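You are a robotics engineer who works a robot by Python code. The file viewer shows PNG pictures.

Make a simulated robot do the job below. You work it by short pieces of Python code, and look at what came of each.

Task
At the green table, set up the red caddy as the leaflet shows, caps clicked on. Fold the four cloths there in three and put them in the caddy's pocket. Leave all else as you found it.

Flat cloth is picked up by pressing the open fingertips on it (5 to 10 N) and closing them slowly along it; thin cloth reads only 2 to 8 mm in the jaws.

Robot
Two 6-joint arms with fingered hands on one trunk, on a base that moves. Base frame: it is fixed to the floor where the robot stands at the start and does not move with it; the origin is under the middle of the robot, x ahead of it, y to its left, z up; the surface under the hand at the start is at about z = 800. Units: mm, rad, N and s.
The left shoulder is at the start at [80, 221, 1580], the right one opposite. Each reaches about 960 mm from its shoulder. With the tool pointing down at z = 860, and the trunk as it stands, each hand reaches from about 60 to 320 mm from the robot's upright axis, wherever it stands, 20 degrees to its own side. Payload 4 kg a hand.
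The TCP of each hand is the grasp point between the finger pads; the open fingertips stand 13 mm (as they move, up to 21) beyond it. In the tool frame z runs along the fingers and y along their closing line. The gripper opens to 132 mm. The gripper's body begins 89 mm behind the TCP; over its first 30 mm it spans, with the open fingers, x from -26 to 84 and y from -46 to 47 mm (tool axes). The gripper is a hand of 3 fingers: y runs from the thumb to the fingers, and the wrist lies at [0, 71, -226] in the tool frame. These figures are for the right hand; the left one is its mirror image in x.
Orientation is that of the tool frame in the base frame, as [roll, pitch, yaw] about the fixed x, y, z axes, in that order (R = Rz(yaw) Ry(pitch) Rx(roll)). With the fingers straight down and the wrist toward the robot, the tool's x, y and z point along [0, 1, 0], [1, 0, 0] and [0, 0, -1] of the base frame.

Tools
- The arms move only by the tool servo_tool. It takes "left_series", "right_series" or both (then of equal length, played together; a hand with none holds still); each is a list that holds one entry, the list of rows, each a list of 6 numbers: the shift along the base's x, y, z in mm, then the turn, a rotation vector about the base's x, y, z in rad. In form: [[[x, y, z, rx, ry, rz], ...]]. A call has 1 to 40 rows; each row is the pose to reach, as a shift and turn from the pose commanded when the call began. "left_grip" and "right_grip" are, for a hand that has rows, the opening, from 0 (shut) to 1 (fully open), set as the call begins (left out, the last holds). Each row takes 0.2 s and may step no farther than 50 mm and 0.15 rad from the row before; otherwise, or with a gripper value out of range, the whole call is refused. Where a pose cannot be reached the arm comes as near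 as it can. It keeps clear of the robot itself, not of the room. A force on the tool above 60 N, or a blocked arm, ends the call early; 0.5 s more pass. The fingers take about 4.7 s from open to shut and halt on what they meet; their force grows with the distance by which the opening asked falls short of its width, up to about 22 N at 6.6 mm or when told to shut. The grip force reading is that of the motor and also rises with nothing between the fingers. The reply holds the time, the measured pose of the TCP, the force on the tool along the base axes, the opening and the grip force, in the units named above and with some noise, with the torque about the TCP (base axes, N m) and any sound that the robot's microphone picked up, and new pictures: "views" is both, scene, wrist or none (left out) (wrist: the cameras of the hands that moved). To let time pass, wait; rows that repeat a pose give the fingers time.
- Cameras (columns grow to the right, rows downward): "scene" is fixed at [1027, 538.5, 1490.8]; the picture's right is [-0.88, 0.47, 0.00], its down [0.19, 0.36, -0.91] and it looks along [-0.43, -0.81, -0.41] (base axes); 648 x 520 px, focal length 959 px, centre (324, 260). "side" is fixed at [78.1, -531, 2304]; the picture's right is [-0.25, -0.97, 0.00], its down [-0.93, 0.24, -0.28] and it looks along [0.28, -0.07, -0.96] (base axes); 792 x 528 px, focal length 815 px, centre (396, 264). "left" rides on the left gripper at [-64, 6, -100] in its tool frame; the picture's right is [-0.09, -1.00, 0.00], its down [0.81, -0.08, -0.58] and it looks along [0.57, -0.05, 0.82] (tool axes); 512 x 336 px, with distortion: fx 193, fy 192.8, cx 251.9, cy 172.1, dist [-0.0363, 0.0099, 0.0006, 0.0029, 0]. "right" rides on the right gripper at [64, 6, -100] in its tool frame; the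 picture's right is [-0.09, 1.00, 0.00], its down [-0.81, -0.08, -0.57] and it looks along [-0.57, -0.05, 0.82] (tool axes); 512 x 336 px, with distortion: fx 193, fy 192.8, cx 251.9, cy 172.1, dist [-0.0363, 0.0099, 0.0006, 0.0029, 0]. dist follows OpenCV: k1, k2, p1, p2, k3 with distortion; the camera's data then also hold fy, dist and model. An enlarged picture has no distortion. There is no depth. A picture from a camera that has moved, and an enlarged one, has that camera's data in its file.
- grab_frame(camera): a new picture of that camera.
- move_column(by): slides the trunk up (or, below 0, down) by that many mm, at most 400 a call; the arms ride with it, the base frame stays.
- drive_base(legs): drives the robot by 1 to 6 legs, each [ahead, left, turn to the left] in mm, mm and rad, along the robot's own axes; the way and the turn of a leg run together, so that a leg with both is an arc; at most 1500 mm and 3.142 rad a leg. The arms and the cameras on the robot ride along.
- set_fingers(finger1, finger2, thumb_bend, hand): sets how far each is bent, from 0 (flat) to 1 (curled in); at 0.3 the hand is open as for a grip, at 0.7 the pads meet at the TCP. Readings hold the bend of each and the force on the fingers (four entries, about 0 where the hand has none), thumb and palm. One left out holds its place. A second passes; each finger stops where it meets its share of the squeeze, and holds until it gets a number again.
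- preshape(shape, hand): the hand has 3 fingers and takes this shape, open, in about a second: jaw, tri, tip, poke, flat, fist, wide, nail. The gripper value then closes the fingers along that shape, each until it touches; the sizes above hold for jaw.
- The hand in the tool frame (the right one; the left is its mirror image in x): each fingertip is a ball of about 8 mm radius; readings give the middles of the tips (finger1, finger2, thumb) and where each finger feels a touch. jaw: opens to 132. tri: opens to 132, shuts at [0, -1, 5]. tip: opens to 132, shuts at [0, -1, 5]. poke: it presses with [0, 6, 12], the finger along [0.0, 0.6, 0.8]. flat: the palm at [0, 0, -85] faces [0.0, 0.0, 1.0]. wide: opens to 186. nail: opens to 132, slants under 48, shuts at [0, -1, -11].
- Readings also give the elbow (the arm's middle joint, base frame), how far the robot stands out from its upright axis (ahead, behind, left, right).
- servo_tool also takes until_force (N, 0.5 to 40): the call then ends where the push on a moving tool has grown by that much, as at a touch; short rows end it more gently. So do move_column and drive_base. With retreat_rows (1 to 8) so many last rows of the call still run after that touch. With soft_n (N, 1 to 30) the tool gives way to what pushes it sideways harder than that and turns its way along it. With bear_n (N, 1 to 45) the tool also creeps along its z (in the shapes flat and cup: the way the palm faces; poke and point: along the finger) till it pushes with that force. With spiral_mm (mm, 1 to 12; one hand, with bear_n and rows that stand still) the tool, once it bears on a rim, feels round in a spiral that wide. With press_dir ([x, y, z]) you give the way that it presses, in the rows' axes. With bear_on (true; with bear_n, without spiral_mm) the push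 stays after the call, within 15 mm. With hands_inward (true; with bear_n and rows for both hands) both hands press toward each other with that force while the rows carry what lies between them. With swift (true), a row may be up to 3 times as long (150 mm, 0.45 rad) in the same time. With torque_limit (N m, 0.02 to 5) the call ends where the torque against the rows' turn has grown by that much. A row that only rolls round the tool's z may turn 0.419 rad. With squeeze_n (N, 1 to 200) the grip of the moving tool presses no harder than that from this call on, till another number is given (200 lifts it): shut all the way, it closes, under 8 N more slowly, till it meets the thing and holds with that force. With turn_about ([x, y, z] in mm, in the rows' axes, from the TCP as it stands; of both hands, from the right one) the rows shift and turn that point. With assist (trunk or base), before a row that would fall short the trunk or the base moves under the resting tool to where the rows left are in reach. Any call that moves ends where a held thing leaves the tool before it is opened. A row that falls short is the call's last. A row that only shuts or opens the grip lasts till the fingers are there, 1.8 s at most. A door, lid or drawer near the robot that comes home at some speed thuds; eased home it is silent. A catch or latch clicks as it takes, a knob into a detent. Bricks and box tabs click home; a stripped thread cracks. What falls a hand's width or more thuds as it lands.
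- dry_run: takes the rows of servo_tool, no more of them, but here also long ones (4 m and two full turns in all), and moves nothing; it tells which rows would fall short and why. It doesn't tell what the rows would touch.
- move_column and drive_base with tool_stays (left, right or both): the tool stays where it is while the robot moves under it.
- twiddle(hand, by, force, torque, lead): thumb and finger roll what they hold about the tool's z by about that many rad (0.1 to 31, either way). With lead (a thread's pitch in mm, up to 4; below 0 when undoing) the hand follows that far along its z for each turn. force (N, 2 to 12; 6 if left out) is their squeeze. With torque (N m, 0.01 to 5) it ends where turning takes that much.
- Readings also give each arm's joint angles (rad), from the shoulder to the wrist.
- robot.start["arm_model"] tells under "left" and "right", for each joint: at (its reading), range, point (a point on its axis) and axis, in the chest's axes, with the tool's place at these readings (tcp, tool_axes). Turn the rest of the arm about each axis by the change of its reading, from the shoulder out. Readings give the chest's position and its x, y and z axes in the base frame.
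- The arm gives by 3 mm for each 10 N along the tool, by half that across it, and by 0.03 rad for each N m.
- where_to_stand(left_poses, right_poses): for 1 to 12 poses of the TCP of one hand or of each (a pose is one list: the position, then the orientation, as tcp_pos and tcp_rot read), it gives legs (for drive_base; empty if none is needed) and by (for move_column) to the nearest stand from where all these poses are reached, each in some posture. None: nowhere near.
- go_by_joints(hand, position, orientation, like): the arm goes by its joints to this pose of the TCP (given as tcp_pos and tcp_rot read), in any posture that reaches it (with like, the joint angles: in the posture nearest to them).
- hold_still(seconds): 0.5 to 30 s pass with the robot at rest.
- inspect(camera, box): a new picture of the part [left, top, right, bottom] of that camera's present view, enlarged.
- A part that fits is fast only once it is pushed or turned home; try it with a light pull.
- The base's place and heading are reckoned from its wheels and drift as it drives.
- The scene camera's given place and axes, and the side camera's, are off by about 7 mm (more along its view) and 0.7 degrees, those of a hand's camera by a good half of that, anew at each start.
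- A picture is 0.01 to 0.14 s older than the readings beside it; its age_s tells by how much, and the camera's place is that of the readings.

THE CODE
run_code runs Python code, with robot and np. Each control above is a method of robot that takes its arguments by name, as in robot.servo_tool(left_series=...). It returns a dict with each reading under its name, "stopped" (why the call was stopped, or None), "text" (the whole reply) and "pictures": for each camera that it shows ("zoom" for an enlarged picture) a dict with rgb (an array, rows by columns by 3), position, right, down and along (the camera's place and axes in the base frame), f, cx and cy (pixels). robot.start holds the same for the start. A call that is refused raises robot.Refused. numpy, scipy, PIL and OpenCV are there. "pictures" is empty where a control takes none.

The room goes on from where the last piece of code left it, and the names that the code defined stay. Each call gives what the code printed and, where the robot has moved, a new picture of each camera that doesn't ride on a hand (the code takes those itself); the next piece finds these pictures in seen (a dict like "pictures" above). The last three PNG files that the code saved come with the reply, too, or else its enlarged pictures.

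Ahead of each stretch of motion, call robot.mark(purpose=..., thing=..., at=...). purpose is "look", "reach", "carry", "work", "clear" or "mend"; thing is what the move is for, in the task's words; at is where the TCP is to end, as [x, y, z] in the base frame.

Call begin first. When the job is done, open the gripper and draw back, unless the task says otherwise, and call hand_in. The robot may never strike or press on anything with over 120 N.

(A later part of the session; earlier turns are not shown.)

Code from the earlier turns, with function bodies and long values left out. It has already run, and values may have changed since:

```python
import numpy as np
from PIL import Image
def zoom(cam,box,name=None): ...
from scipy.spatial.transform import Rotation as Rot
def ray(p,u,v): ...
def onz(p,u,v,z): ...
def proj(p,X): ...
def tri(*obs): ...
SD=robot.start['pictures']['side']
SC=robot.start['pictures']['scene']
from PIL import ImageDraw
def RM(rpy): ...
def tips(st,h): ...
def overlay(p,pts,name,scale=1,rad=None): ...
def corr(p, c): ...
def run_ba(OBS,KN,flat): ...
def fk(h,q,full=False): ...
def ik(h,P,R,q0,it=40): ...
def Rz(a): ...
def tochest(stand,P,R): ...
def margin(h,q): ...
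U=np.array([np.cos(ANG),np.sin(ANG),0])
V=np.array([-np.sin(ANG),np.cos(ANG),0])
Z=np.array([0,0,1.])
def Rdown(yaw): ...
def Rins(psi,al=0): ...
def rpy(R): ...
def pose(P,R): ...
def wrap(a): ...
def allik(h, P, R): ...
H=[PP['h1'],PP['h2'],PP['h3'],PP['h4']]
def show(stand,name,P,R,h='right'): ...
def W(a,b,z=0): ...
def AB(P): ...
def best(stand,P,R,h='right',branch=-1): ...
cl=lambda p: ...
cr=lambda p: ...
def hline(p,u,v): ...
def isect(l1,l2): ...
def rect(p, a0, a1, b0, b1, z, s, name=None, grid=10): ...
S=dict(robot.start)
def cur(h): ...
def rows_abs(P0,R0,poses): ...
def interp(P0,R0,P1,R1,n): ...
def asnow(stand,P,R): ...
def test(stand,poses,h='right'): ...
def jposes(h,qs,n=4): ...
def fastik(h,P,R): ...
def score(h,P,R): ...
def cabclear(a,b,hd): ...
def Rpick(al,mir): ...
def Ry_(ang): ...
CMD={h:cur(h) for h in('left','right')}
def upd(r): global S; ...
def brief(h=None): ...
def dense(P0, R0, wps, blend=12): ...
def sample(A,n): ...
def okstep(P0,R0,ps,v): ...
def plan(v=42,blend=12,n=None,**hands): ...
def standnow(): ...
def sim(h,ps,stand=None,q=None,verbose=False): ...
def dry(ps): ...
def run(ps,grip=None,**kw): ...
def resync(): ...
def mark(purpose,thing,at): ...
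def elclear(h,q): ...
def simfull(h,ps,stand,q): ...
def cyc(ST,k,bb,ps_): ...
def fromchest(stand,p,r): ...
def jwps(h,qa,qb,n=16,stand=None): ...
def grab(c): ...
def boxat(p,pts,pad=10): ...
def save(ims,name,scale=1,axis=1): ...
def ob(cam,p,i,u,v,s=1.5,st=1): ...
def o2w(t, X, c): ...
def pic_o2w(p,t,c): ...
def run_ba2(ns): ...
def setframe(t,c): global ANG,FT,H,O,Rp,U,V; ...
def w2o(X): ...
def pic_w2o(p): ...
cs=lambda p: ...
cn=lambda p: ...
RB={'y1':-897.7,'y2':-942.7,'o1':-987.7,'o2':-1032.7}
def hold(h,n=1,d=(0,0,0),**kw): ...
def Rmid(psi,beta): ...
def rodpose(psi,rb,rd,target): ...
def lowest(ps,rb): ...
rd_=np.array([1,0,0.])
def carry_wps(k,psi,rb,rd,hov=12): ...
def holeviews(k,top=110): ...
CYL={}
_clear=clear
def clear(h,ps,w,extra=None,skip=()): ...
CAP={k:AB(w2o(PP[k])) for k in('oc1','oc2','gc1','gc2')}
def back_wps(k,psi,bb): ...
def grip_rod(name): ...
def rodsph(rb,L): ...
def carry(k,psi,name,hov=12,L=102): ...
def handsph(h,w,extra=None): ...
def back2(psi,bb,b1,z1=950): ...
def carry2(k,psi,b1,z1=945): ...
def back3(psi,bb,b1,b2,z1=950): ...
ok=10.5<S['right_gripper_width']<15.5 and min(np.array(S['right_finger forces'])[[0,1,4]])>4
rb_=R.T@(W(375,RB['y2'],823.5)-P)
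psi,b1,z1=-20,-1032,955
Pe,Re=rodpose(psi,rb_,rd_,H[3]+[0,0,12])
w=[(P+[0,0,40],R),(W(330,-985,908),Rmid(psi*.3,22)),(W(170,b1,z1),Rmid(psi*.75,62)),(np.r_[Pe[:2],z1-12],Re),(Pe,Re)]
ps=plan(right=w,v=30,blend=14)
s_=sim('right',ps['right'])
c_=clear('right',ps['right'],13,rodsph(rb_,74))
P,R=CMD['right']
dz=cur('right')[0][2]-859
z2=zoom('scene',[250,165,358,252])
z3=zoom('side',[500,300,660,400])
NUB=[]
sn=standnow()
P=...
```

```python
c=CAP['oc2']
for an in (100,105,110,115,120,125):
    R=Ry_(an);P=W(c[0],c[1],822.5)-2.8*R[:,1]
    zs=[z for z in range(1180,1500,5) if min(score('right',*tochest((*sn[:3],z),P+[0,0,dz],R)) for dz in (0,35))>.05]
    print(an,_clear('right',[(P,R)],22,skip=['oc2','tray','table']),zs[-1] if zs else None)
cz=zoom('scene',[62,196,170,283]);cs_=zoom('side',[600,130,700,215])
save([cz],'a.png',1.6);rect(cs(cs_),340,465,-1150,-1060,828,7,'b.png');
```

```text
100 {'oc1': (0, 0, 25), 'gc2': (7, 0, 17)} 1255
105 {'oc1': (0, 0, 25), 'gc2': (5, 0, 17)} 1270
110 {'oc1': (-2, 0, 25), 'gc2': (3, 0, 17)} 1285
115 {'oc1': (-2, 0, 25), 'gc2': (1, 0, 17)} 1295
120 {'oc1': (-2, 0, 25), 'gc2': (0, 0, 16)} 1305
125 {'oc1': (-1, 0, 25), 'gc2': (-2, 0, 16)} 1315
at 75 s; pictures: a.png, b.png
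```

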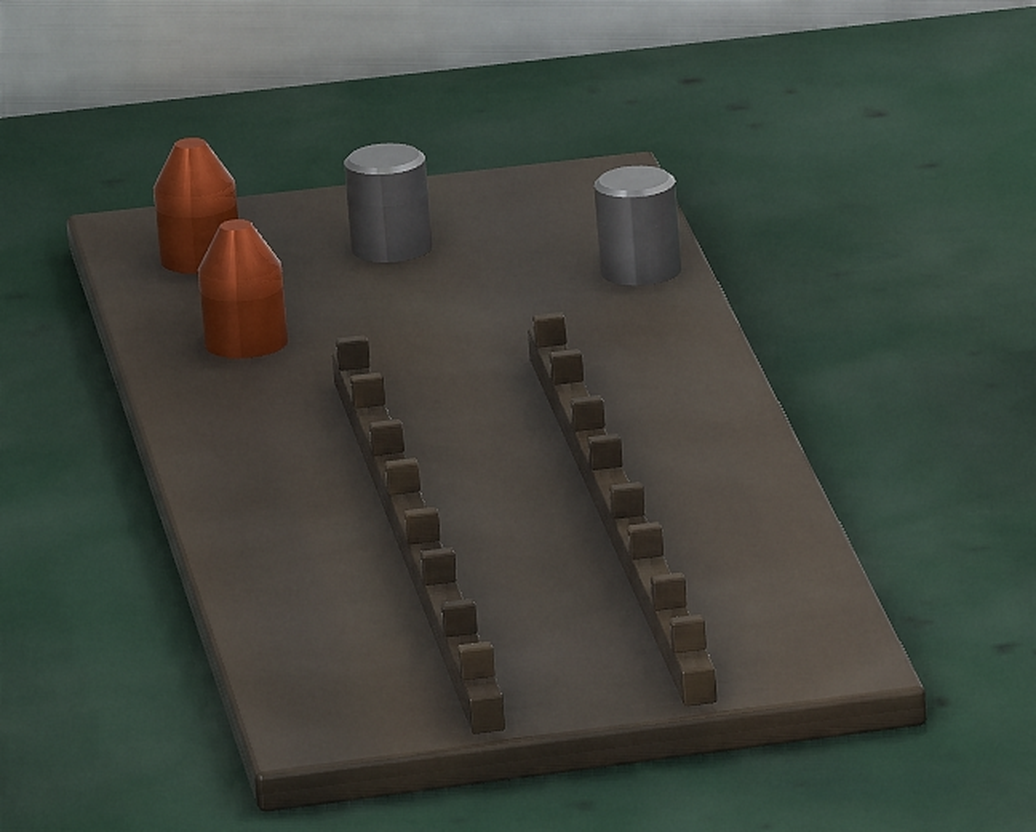

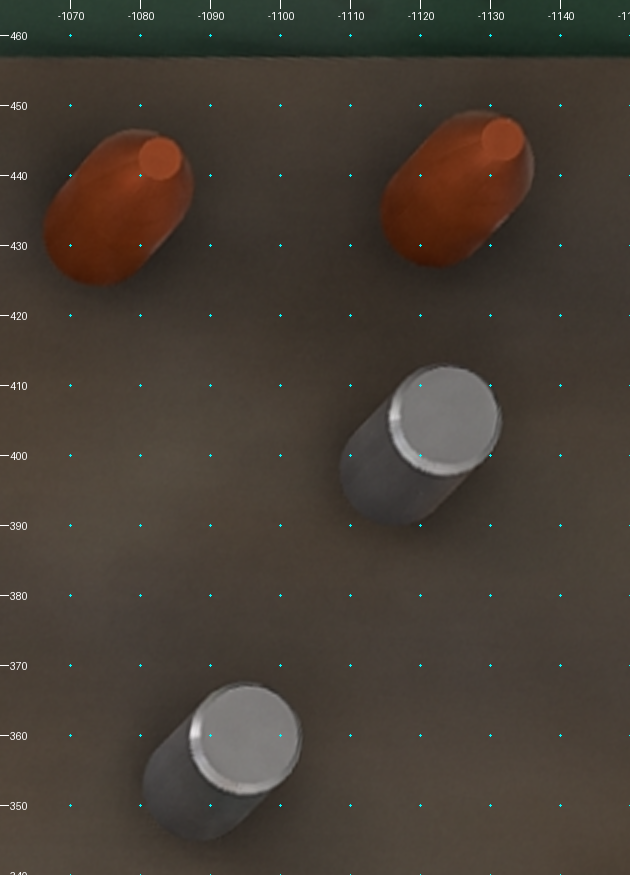

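```python
def capgrasp(k,an,z=822.5):
    c=CAP[k];R=Ry_(an);return W(c[0],c[1],z)-2.2*R[:,1],R
g,Rg=capgrasp('oc1',142)
P,R=CMD['right']
w=[(np.r_[P[:2],948],R),(W(150,-1040,955),Rmid(-14,62)),(W(300,-1062,915),Rz(.45)@Rmid(0,20)),(g+[0,0,45],Rg),(g,Rg)]
ps=plan(right=w,v=32,blend=12)
s_=sim('right',ps['right']);c_=clear('right',ps['right'],23);print(len(ps['right']),s_,dry(ps).split('\n')[0],c_);print(_clear('right',ps['right'][3:-1],23))
if s_['err']<.002 and min(v[0] for k,v in c_.items() if k not in('oc1','r4','tray'))>=3:
    mark('reach','orange cap',g);run(ps);brief('right')
    z1=zoom('right',[170,110,330,220]);z2=zoom('scene',[45,180,153,267]);save([z1],'a.png',2);save([z2],'b.png',1.5)
```

```text
27 {'worst': (np.float64(0.12), 7, array([ 0.04, -0.48,  0.  ,  2.45, -0.7 , -0.91, -1.18])), 'err': np.float64(0.0), 'jump': np.float64(0.32), 'q': array([-0.07,  0.77,  0.  ,  0.88, -0.25, -1.  , -2.74])} every row is in reach {'table': (9, 26.75, 18), 'block': (4, 0.0, 15), 'wN': (13, 0.0, 18), 'tray': (1, 26.75, 18), 'oc1': (2, 25.5, 28), 'oc2': (17, 26.5, 35), 'gc2': (28, 25.75, 18), 'r3': (10, 0.0, 14), 'r4': (0, 0.0, 38)}
{'table': (21, 22, 18), 'tray': (13, 22, 18), 'oc1': (2, 22, 28), 'oc2': (19, 22, 37), 'gc2': (28, 22, 18), 'r3': (25, 0, 12)}
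t=80.6 stop=None
right: ab=[  443.79 -1080.97   822.8 ] F=[-0.3, -0.4, 3.1] M=[-0.08, -0.06, 0.01] w=22.6 gf=0.0 ff=[0.0, 0.0, 0.1, 0.0, 3.0, 0.0] tips=[[12.0, 19.6, 5.5], [-12.5, 20.5, 5.2], [-0.6, -19.9, 4.4]] q=[-0.07, 0.768, 0.0, 0.894, -0.25, -1.002, -2.745]
at 81 s; pictures: scene, side, a.png, b.png
```

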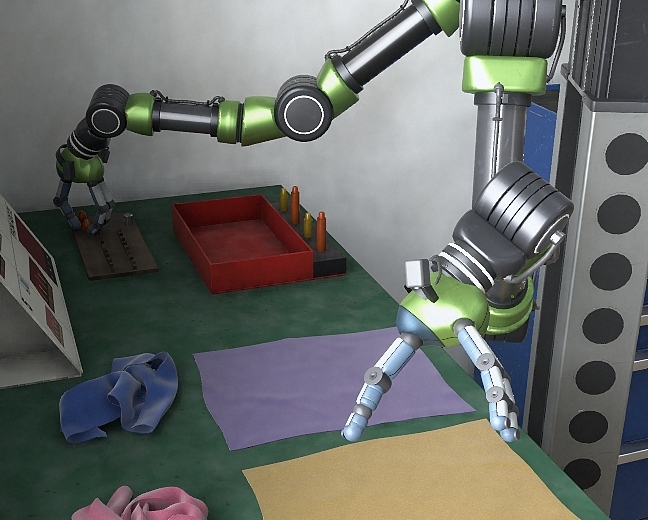

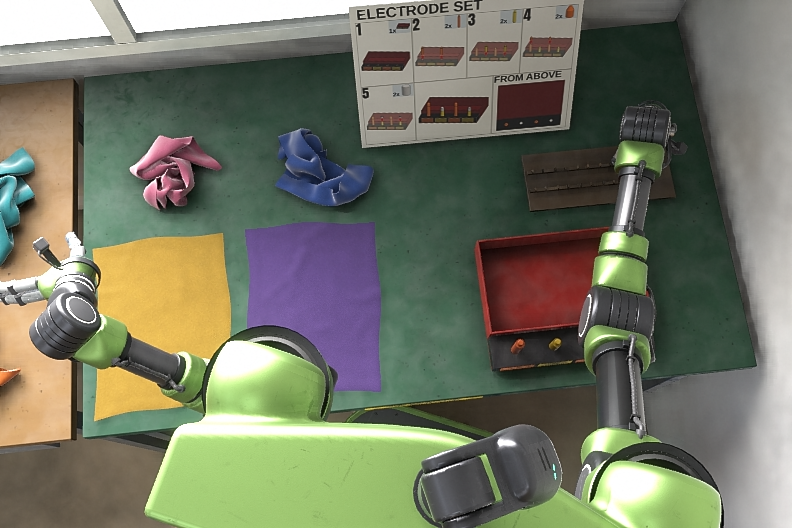

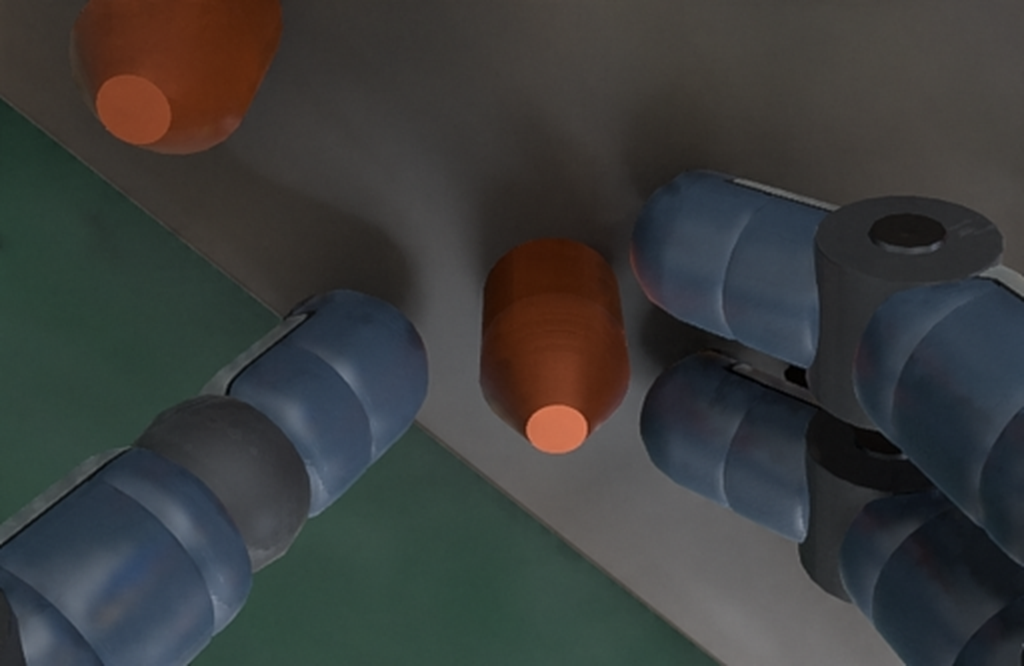

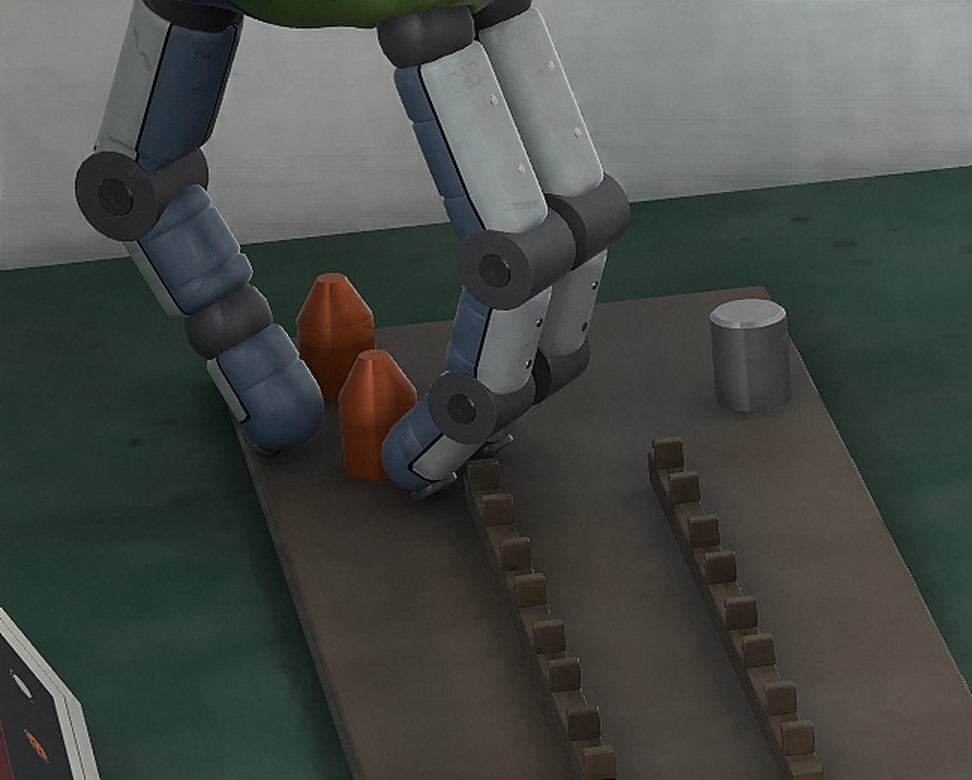

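```python
P,R=cur('right')
X=onz(cr(z1),278,214,833.7);print(AB(X),R.T@(X-P),CMD['right'][0]-P)
ct=R.T@(X-P);d=R@np.array([ct[0],ct[1]-2.2,0])+[0,0,1.5];print(d)
mark('reach','orange cap',P+d)
hold('right',1,d,grip={'right':0},squeeze_n=11);brief('right');print(S.get('right_touch'))
z1=zoom('right',[170,110,330,220]);z2=zoom('scene',[45,180,153,267]);save([z1],'a.png',2);save([z2],'b.png',1.5)
```

```text
[  440.39 -1080.44   833.7 ] [  1.67   3.   -10.9 ] [-2.01  0.38 -0.3 ]
[-1.76 -0.58  1.5 ]
t=81.4 stop=None
right: ab=[  441.78 -1081.77   823.2 ] F=[0.2, -0.4, 1.5] M=[-0.02, -0.05, 0.02] w=5.8 gf=0.0 ff=[0.7, 1.1, 0.0, 0.0, 3.4, 0.1] tips=[[11.7, 12.5, 5.3], [-11.9, 11.8, 6.4], [-0.1, -13.5, 5.3]] q=[-0.066, 0.761, 0.0, 0.909, -0.246, -1.012, -2.751]
[[5.0, 8.4, 5.3], [-6.4, 8.5, 5.8], [1.0, -10.6, 10.6]]
at 81 s; pictures: scene, side, a.png, b.png
```

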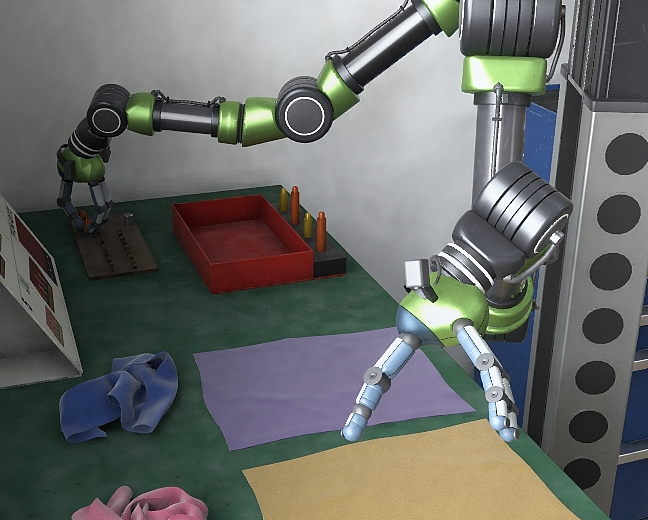

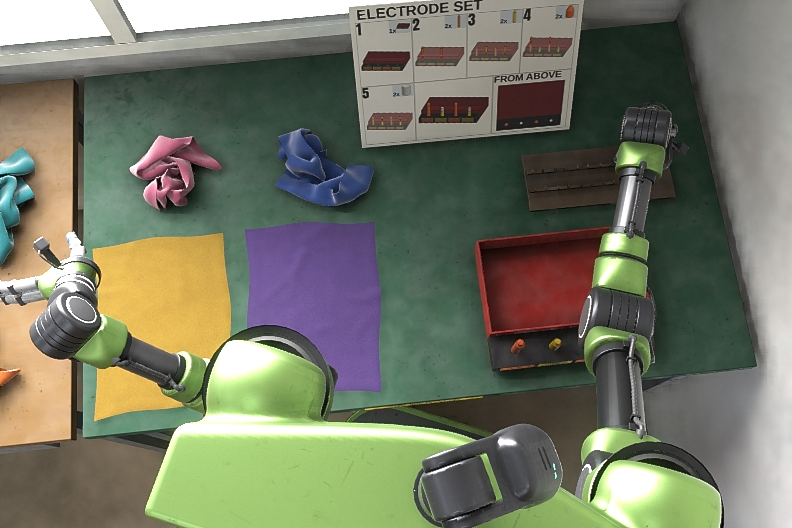

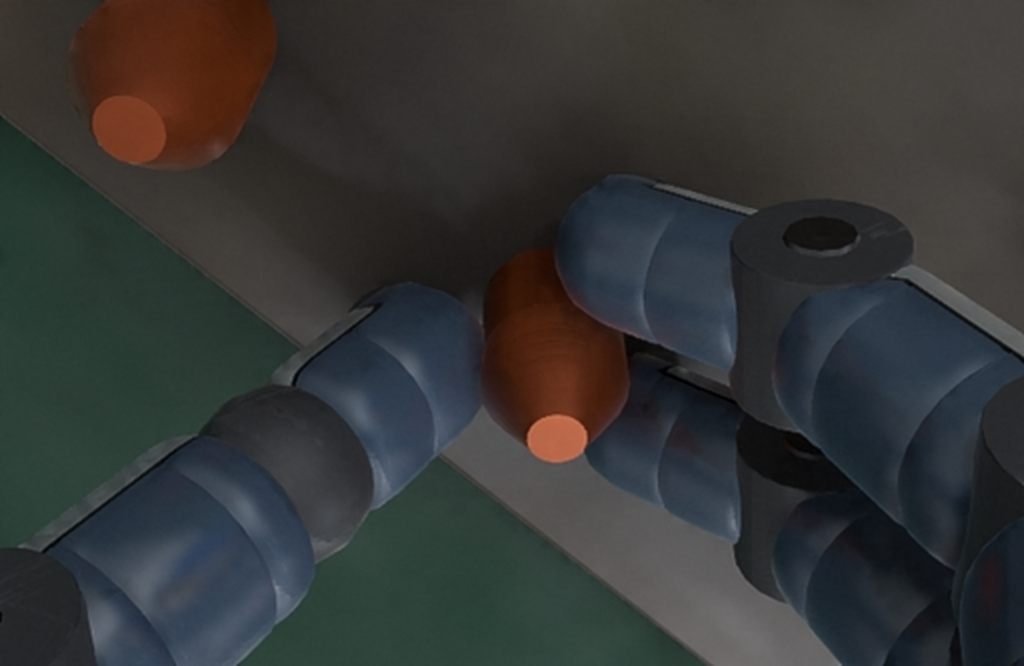

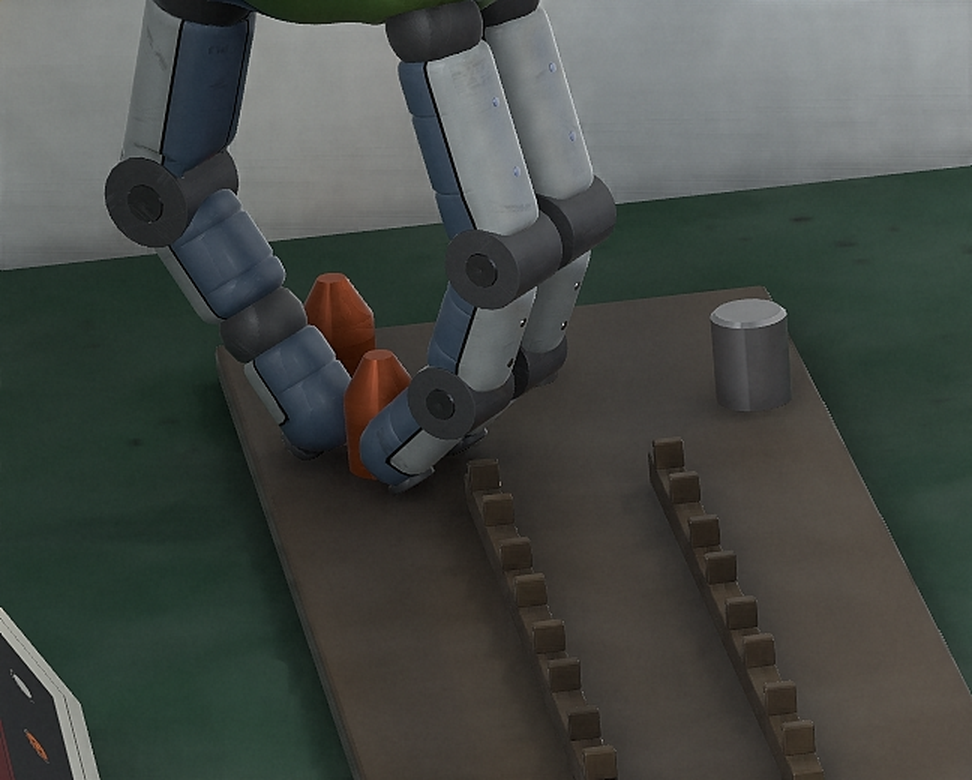

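```python
upd(robot.hold_still(seconds=0.5));brief('right');print(S.get('right_touch'))
z1=zoom('right',[170,110,330,220]);z2=zoom('scene',[45,180,153,267]);save([z1],'a.png',2);save([z2],'b.png',1.5)
```

```text
t=81.9 stop=None
right: ab=[  441.77 -1081.67   823.  ] F=[-0.1, 0.0, 0.7] M=[0.02, -0.01, 0.0] w=4.6 gf=7.5 ff=[3.2, 3.3, 0.0, 0.0, 6.2, 0.0] tips=[[12.0, 10.3, 5.5], [-11.8, 10.5, 5.8], [0.0, -12.4, 4.2]] q=[-0.066, 0.761, 0.0, 0.908, -0.246, -1.012, -2.751]
[[6.9, 6.8, 5.6], [-6.4, 7.7, 4.5], [-0.2, -5.3, 3.0]]
at 82 s; pictures: scene, side, a.png, b.png
```

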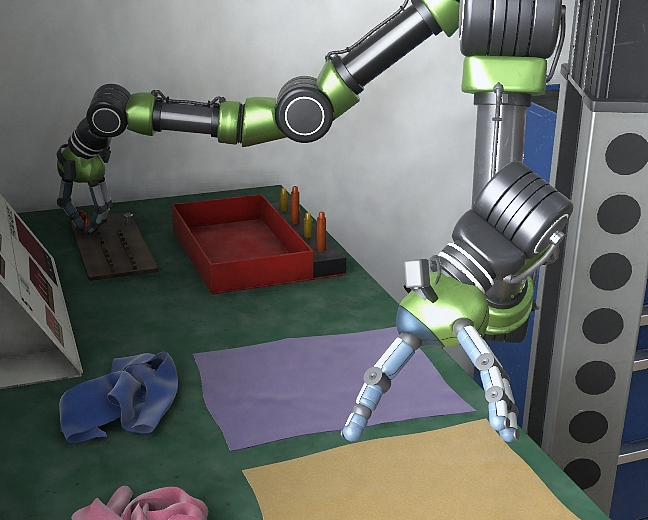

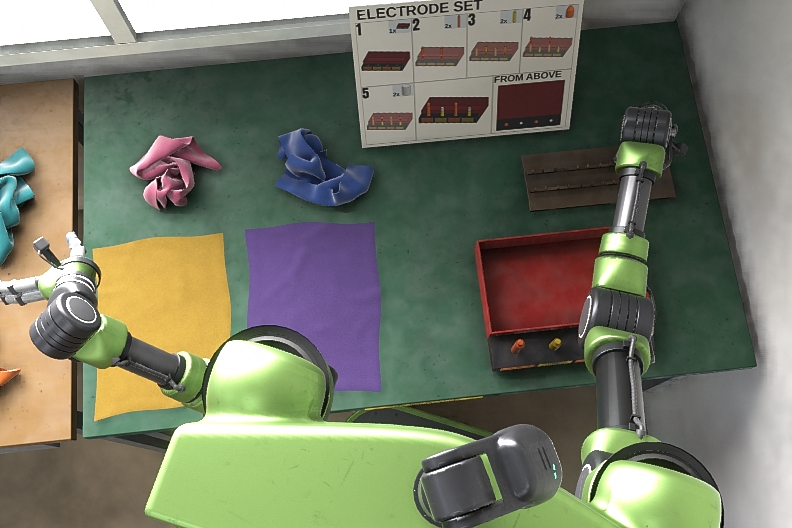

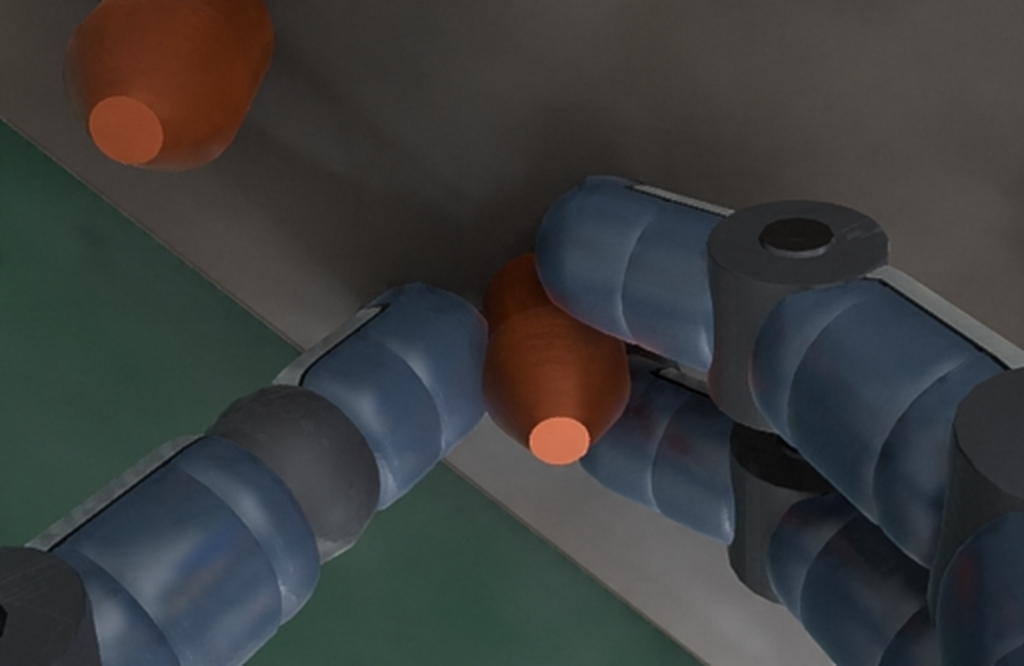

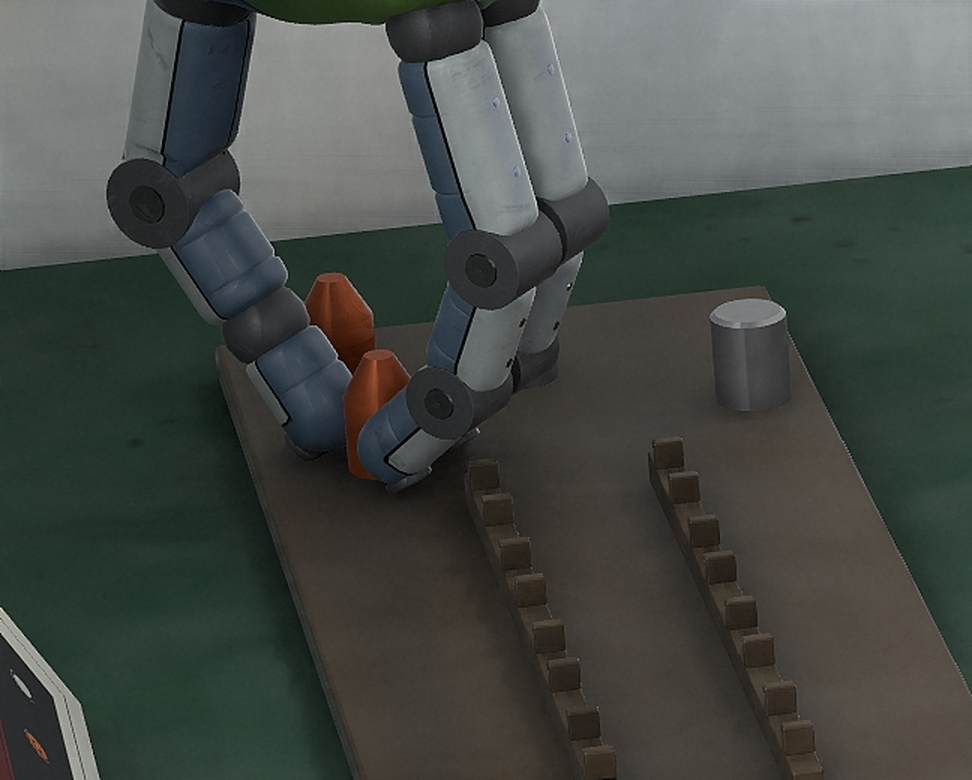

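```python
P,R=cur('right');X=onz(cr(z1),279.5,220,833.7);cb=R.T@(X-P);cb[2]=P[2]-807.6;print(cb)
def cappose(k,an,cb,gap):
    R=Ry_(an);return NUB[k]+[0,0,gap]-R@cb,R
for dzc in (80,100):
  for an in (125,135,145):
    st_=(*standnow()[:3],standnow()[3]+dzc);Pe,Re=cappose(0,an,cb,6);P0=CMD['right'][0]+[0,0,dzc]
    A=dense(P0,CMD['right'][1],[(np.r_[Pe[:2],942],Re),(Pe,Re),(Pe-[0,0,18],Re)])
    print(dzc,an,simfull('right',sample(A,22),st_,np.array(S['right_joint angles'])))
```

```text
[-0.03  3.2  15.4 ]
80 125 (0.16, 51, 0.0, 0.13, array([-0.75, -0.26,  0.  ,  2.31, -0.69, -1.78, -2.08]))
80 135 (0.17, 50, 0.0, 0.13, array([-0.73, -0.29,  0.  ,  2.34, -0.62, -1.68, -2.21]))
80 145 (0.15, 49, 0.0, 0.13, array([-0.71, -0.32,  0.  ,  2.36, -0.53, -1.57, -2.35]))
100 125 (0.21, 50, 0.0, 0.13, array([-0.75, -0.28,  0.  ,  2.27, -0.68, -1.73, -2.03]))
100 135 (0.22, 48, 0.0, 0.13, array([-0.73, -0.31,  0.  ,  2.29, -0.62, -1.62, -2.17]))
100 145 (0.19, 48, 0.0, 0.13, array([-0.71, -0.34,  0.  ,  2.32, -0.54, -1.52, -2.32]))
at 82 s; pictures: none, as the robot has not moved
```

```python
def column(by,**kw):
    old={h:(CMD[h][0].copy(),CMD[h][1]) for h in CMD};z0=S['chest position'][2]
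    upd(robot.move_column(by=float(by),**kw));resync()
def capviews(k,hgt=26):
    N=NUB[k];pts=[N+[0,0,45],N+[0,0,-25],N+30*U,N-30*U]
    a=zoom('scene',boxat(cn(SC),pts,8));b=zoom('side',boxat(cs(SD),pts,14));c=zoom('right',[185,105,315,200])
    P,R=cur('right');th=np.linspace(0,2*np.pi,24);out=[]
    for p,q in ((a,cn(a)),(b,cs(b)),(c,cr(c))):
        im=Image.fromarray(p['rgb']);d=ImageDraw.Draw(im)
        for X in [N+[0,0,-10.5]+8*(np.cos(t)*U+np.sin(t)*V) for t in th]+[N+3.8*(np.cos(t)*U+np.sin(t)*V) for t in th]: u,v=proj(q,X);d.point([u,v],fill='cyan')
        for s,r in ((0,8),(hgt,3 if hgt>22 else 7)):
            for X in [P+R@(cb+[r*np.cos(t),r*np.sin(t),-s]) for t in th]: u,v=proj(q,X);d.point([u,v],fill='lime')
        out.append(np.array(im))
    save([out[0]],'a.png',1.5);save([out[1]],'b.png',1.2);save([out[2]],'c.png',2)
    return a,b,c
Pe,Re=cappose(0,138,cb,6)
mark('carry','orange cap',Pe)
column(90);brief('right')
P,R=CMD['right']
ps=plan(right=[(P*.45+np.r_[Pe[:2],960]*.55,Re),(np.r_[Pe[:2],946],Re),(Pe,Re)],v=36,blend=12)
s_=sim('right',ps['right']);c_=clear('right',ps['right'],8,[(0,3,8,8)]);print(len(ps['right']),s_,dry(ps).split('\n')[0],c_)
if s_['err']<.002 and S['right_finger forces'][4]>3:
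    run(ps);brief('right');va,vb,vc=capviews(0)
```

```text
t=83.7 stop=None
right: ab=[  442.05 -1081.53   912.  ] F=[0.0, -0.1, -0.6] M=[0.02, -0.01, 0.01] w=4.9 gf=10.2 ff=[6.0, 6.5, 0.0, 0.0, 10.9, 0.0] tips=[[11.5, 9.1, 4.8], [-11.8, 10.5, 5.8], [-0.1, -10.7, 4.4]] q=[-0.066, 0.761, 0.0, 0.908, -0.246, -1.012, -2.749]
15 {'worst': (np.float64(0.18), 13, array([-0.72, -0.27,  0.  ,  2.39, -0.6 , -1.7 , -2.29])), 'err': np.float64(0.0), 'jump': np.float64(0.19), 'q': array([-0.72, -0.29,  0.  ,  2.37, -0.6 , -1.67, -2.27])} every row is in reach {'r1': (3, 14.75, 39)}
t=87.1 stop=None
right: ab=[  72.61 -802.66  927.9 ] F=[0.3, -0.3, 0.0] M=[0.06, 0.04, 0.01] w=4.9 gf=10.6 ff=[6.4, 7.1, 0.0, 0.1, 11.2, 0.0] tips=[[11.5, 9.1, 4.8], [-11.8, 10.5, 5.8], [0.5, -10.0, 4.2]] q=[-0.724, -0.297, 0.0, 2.377, -0.6, -1.669, -2.274]
at 87 s; pictures: scene, side, a.png, b.png, c.png
```

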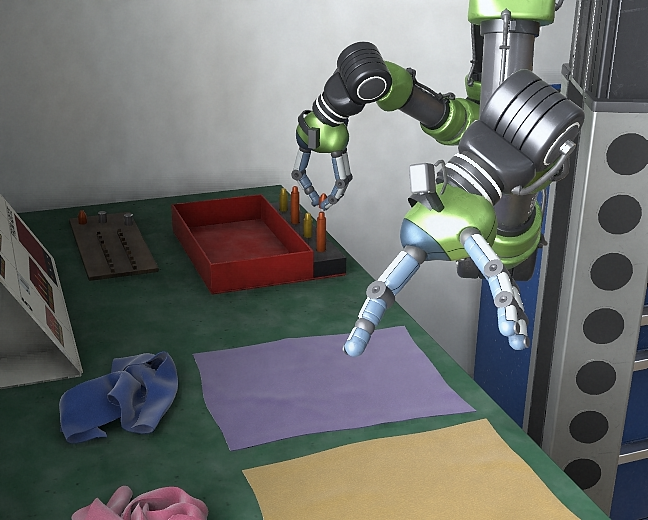

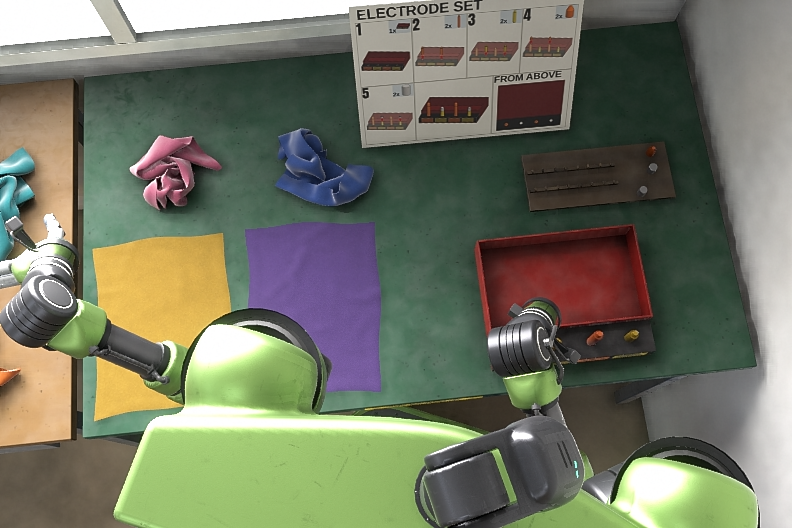

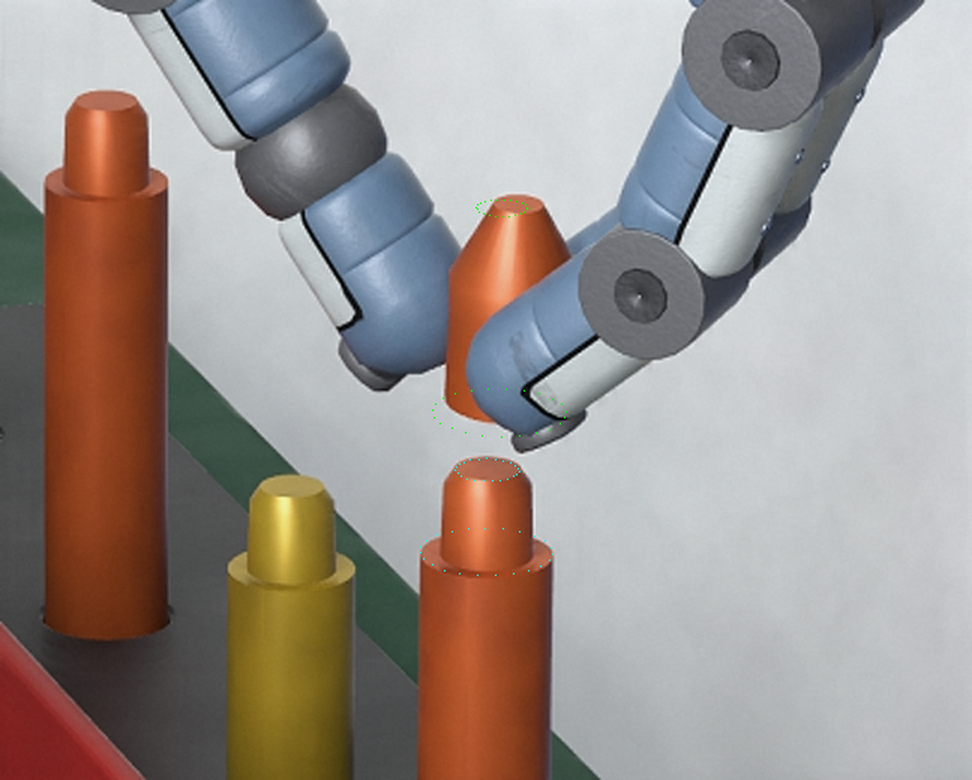

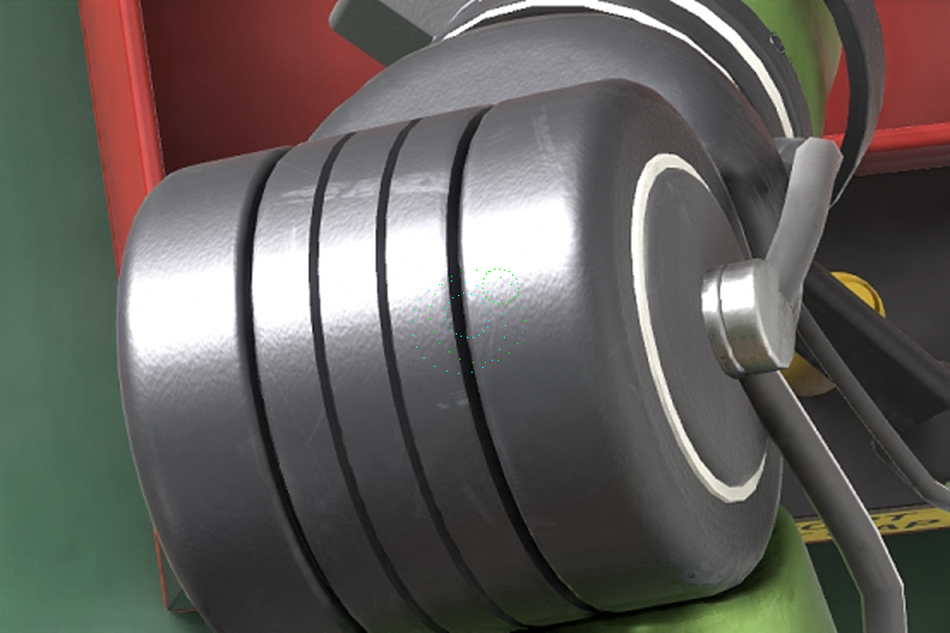

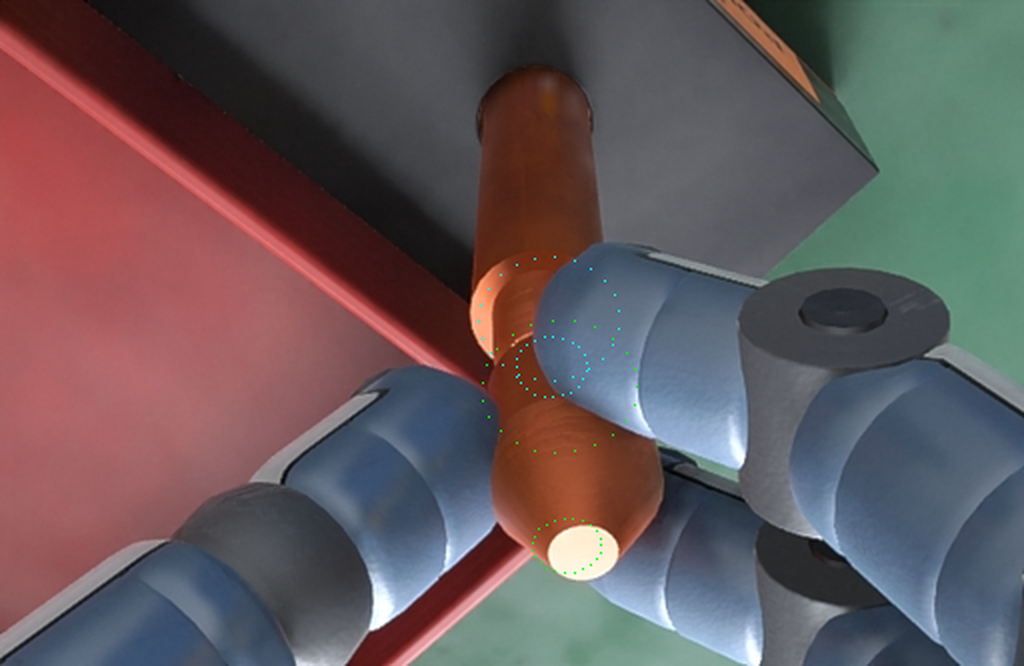

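```python
P,R=cur('right')
top,e=tri((cn(va),519/1.5,203/1.5),(cr(vc),583/2,552/2));print('top',AB(top),e,R.T@(top-P))
nb,e=tri((cn(va),488/1.5,468/1.5),(cr(vc),548/2,367/2));print('nub',AB(nb),e,AB(NUB[0]))
bt,e=tri((cn(va),510/1.5,398/1.5),(cr(vc),566/2,385/2));print('bottom',AB(bt),e,R.T@(bt-P))
c6=zoom('scene',[298,182,352,226]);save([c6],'a.png',1.5);print(c6['f'],va['f'])
```

```text
top [  68.91 -799.46  939.4 ] [0.4, 0.4] [  0.15   4.87 -11.51]
nub [  71.78 -800.45  905.7 ] [0.2, 0.2] [  71.82 -800.04  905.5 ]
bottom [  68.74 -801.1   914.  ] [0.0, 0.0] [ 1.37  3.94 13.9 ]
11330.9 9198.5
at 87 s; pictures: a.png
```

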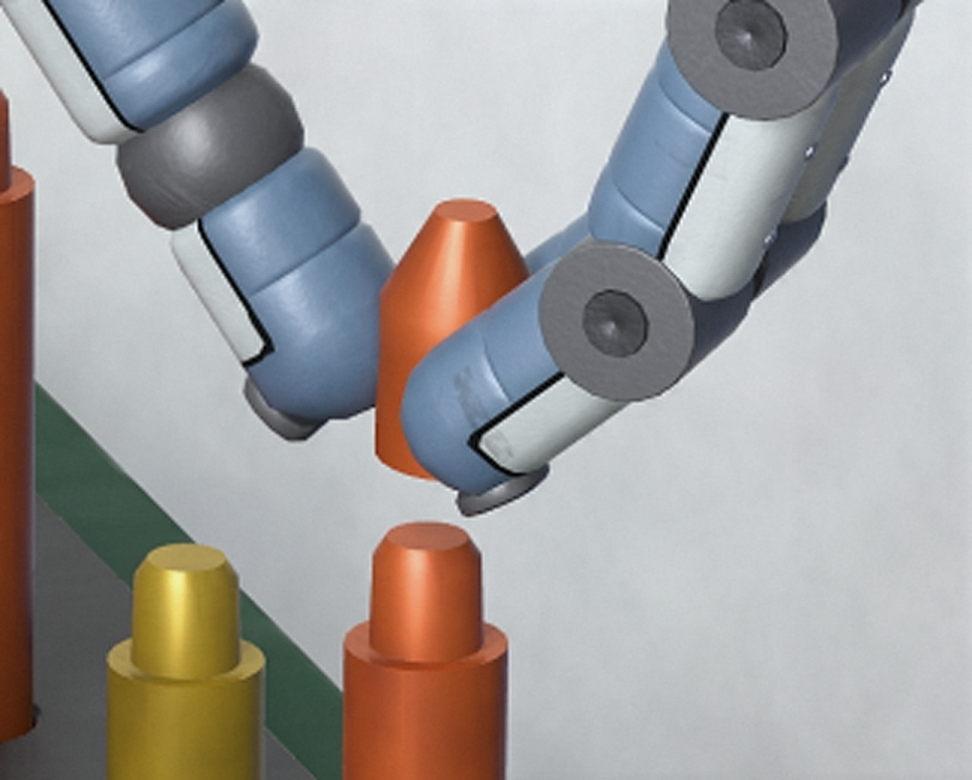

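```python
def aligned(B,shift,tiltvec):
    P,R=CMD['right'];Q=Rot.from_rotvec(tiltvec).as_matrix()
    return B+shift+Q@(P-B),Q@R
B=W(69.7,-799.9,913.7);ax=np.array([0,0,1.])+R[:,1]*np.radians(2.1);tv=np.cross(ax/np.linalg.norm(ax),Z)
P1,R1=aligned(B,2.1*U-.4*V,tv)
mark('work','orange cap',P1+[0,0,-20])
run({'right':[(P1+[0,0,-d],R1) for d in (2,4,6,8,10,12,14,16,18,20)]},until_force=5);brief('right')
c6=zoom('scene',[298,182,352,236]);save([c6],'a.png',1.5)
```

```text
t=89.4 stop=None
right: ab=[  75.72 -803.21  908.8 ] F=[-0.5, -0.1, 3.2] M=[0.02, -0.06, 0.03] w=4.9 gf=10.4 ff=[6.7, 7.3, 0.0, 0.0, 11.3, 0.1] tips=[[11.5, 9.1, 4.8], [-11.8, 10.5, 5.8], [-0.2, -10.7, 3.3]] q=[-0.689, -0.3, 0.0, 2.327, -0.557, -1.623, -2.264]
at 89 s; pictures: scene, side, a.png
```

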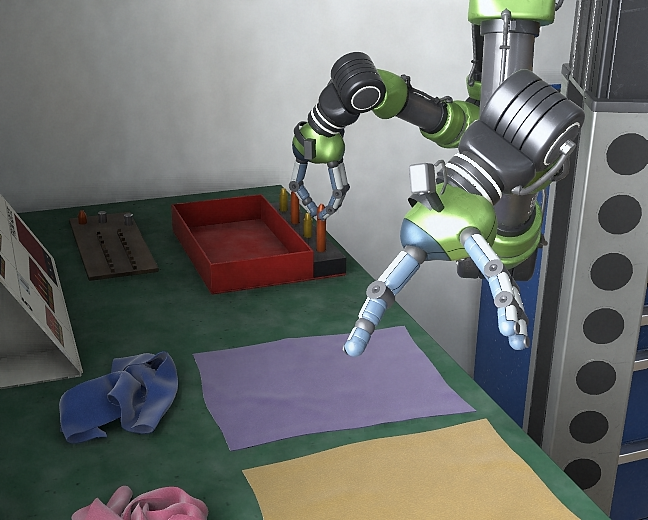

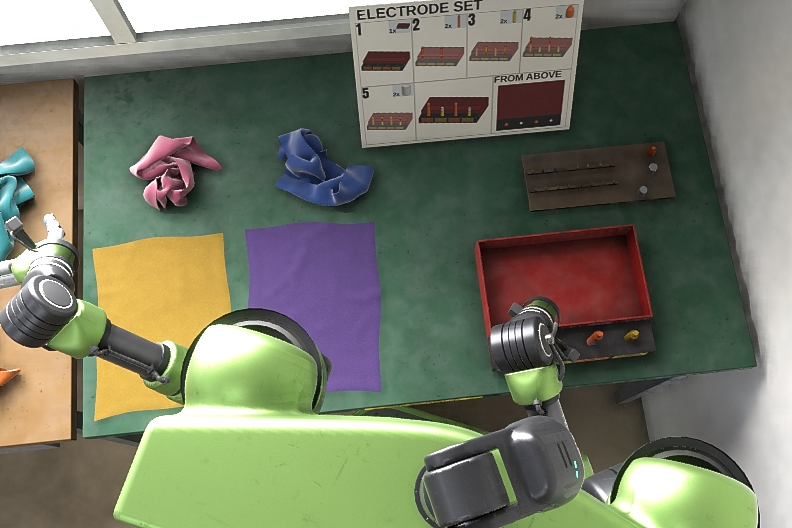

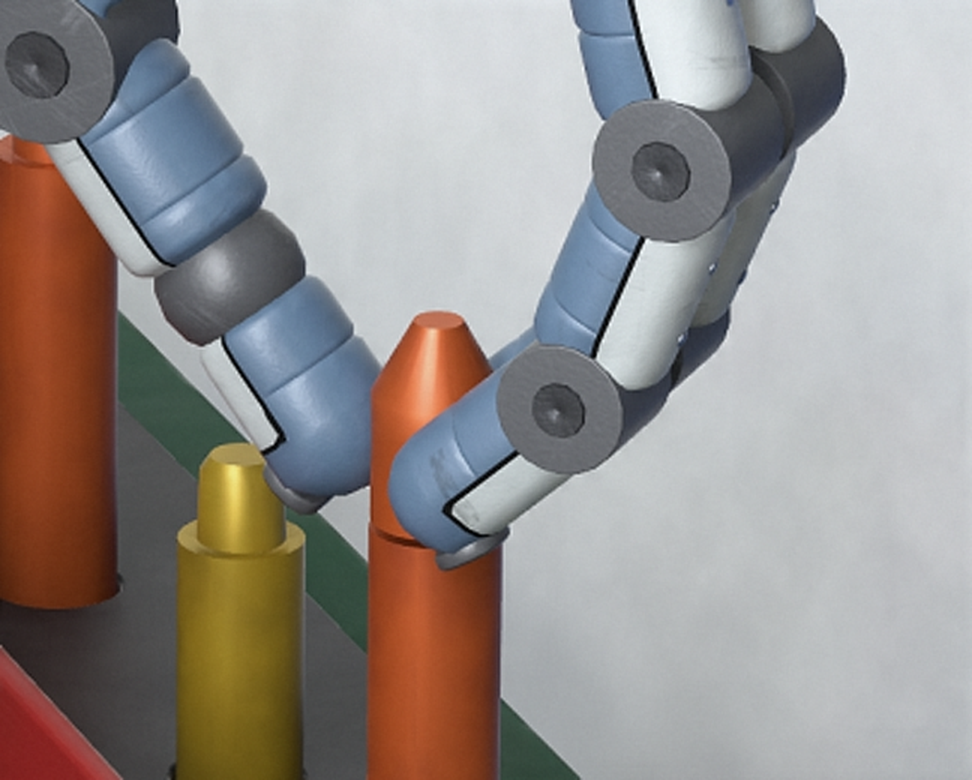

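```python
P1,R1=CMD['right']
mark('work','orange cap',P1+[0,0,-5])
run({'right':[(P1+[0,0,-d],R1) for d in (1,2,3,4,5,6)]},until_force=14);brief('right');print(S['text'][-400:])
c6=zoom('scene',[298,182,352,236]);save([c6],'a.png',1.5)
```

```text
t=90.8 stop=None
right: ab=[  75.86 -802.79  907.3 ] F=[-0.7, -0.8, 12.9] M=[0.08, -0.01, 0.01] w=5.8 gf=11.1 ff=[10.7, 8.1, 0.0, 0.0, 13.2, 0.1] tips=[[12.5, 9.5, 4.6], [-12.1, 9.4, 4.7], [-0.2, -10.7, 3.3]] q=[-0.689, -0.302, 0.0, 2.323, -0.557, -1.616, -2.258]
0.302, 0.0, 2.323, -0.557, -1.616, -2.258]
right_elbow: [-75.0, -806.0, 1021.0]
right joints allow a turn about the tool's z of: [0.524, -0.698]
trunk travel left (down, up): [-643.0, 197.0]
robot x, y, heading: [43.6, -565.1, -0.541]
stands out: [390.0, 290.0, 780.0, 350.0]
chest position: [46.2, -563.3, 1389.8]
chest axes: [[0.8555, -0.5178, 0.0], [0.5178, 0.8555, -0.001], [0.0005, 0.0009, 1.0]]
at 91 s; pictures: scene, side, a.png
```

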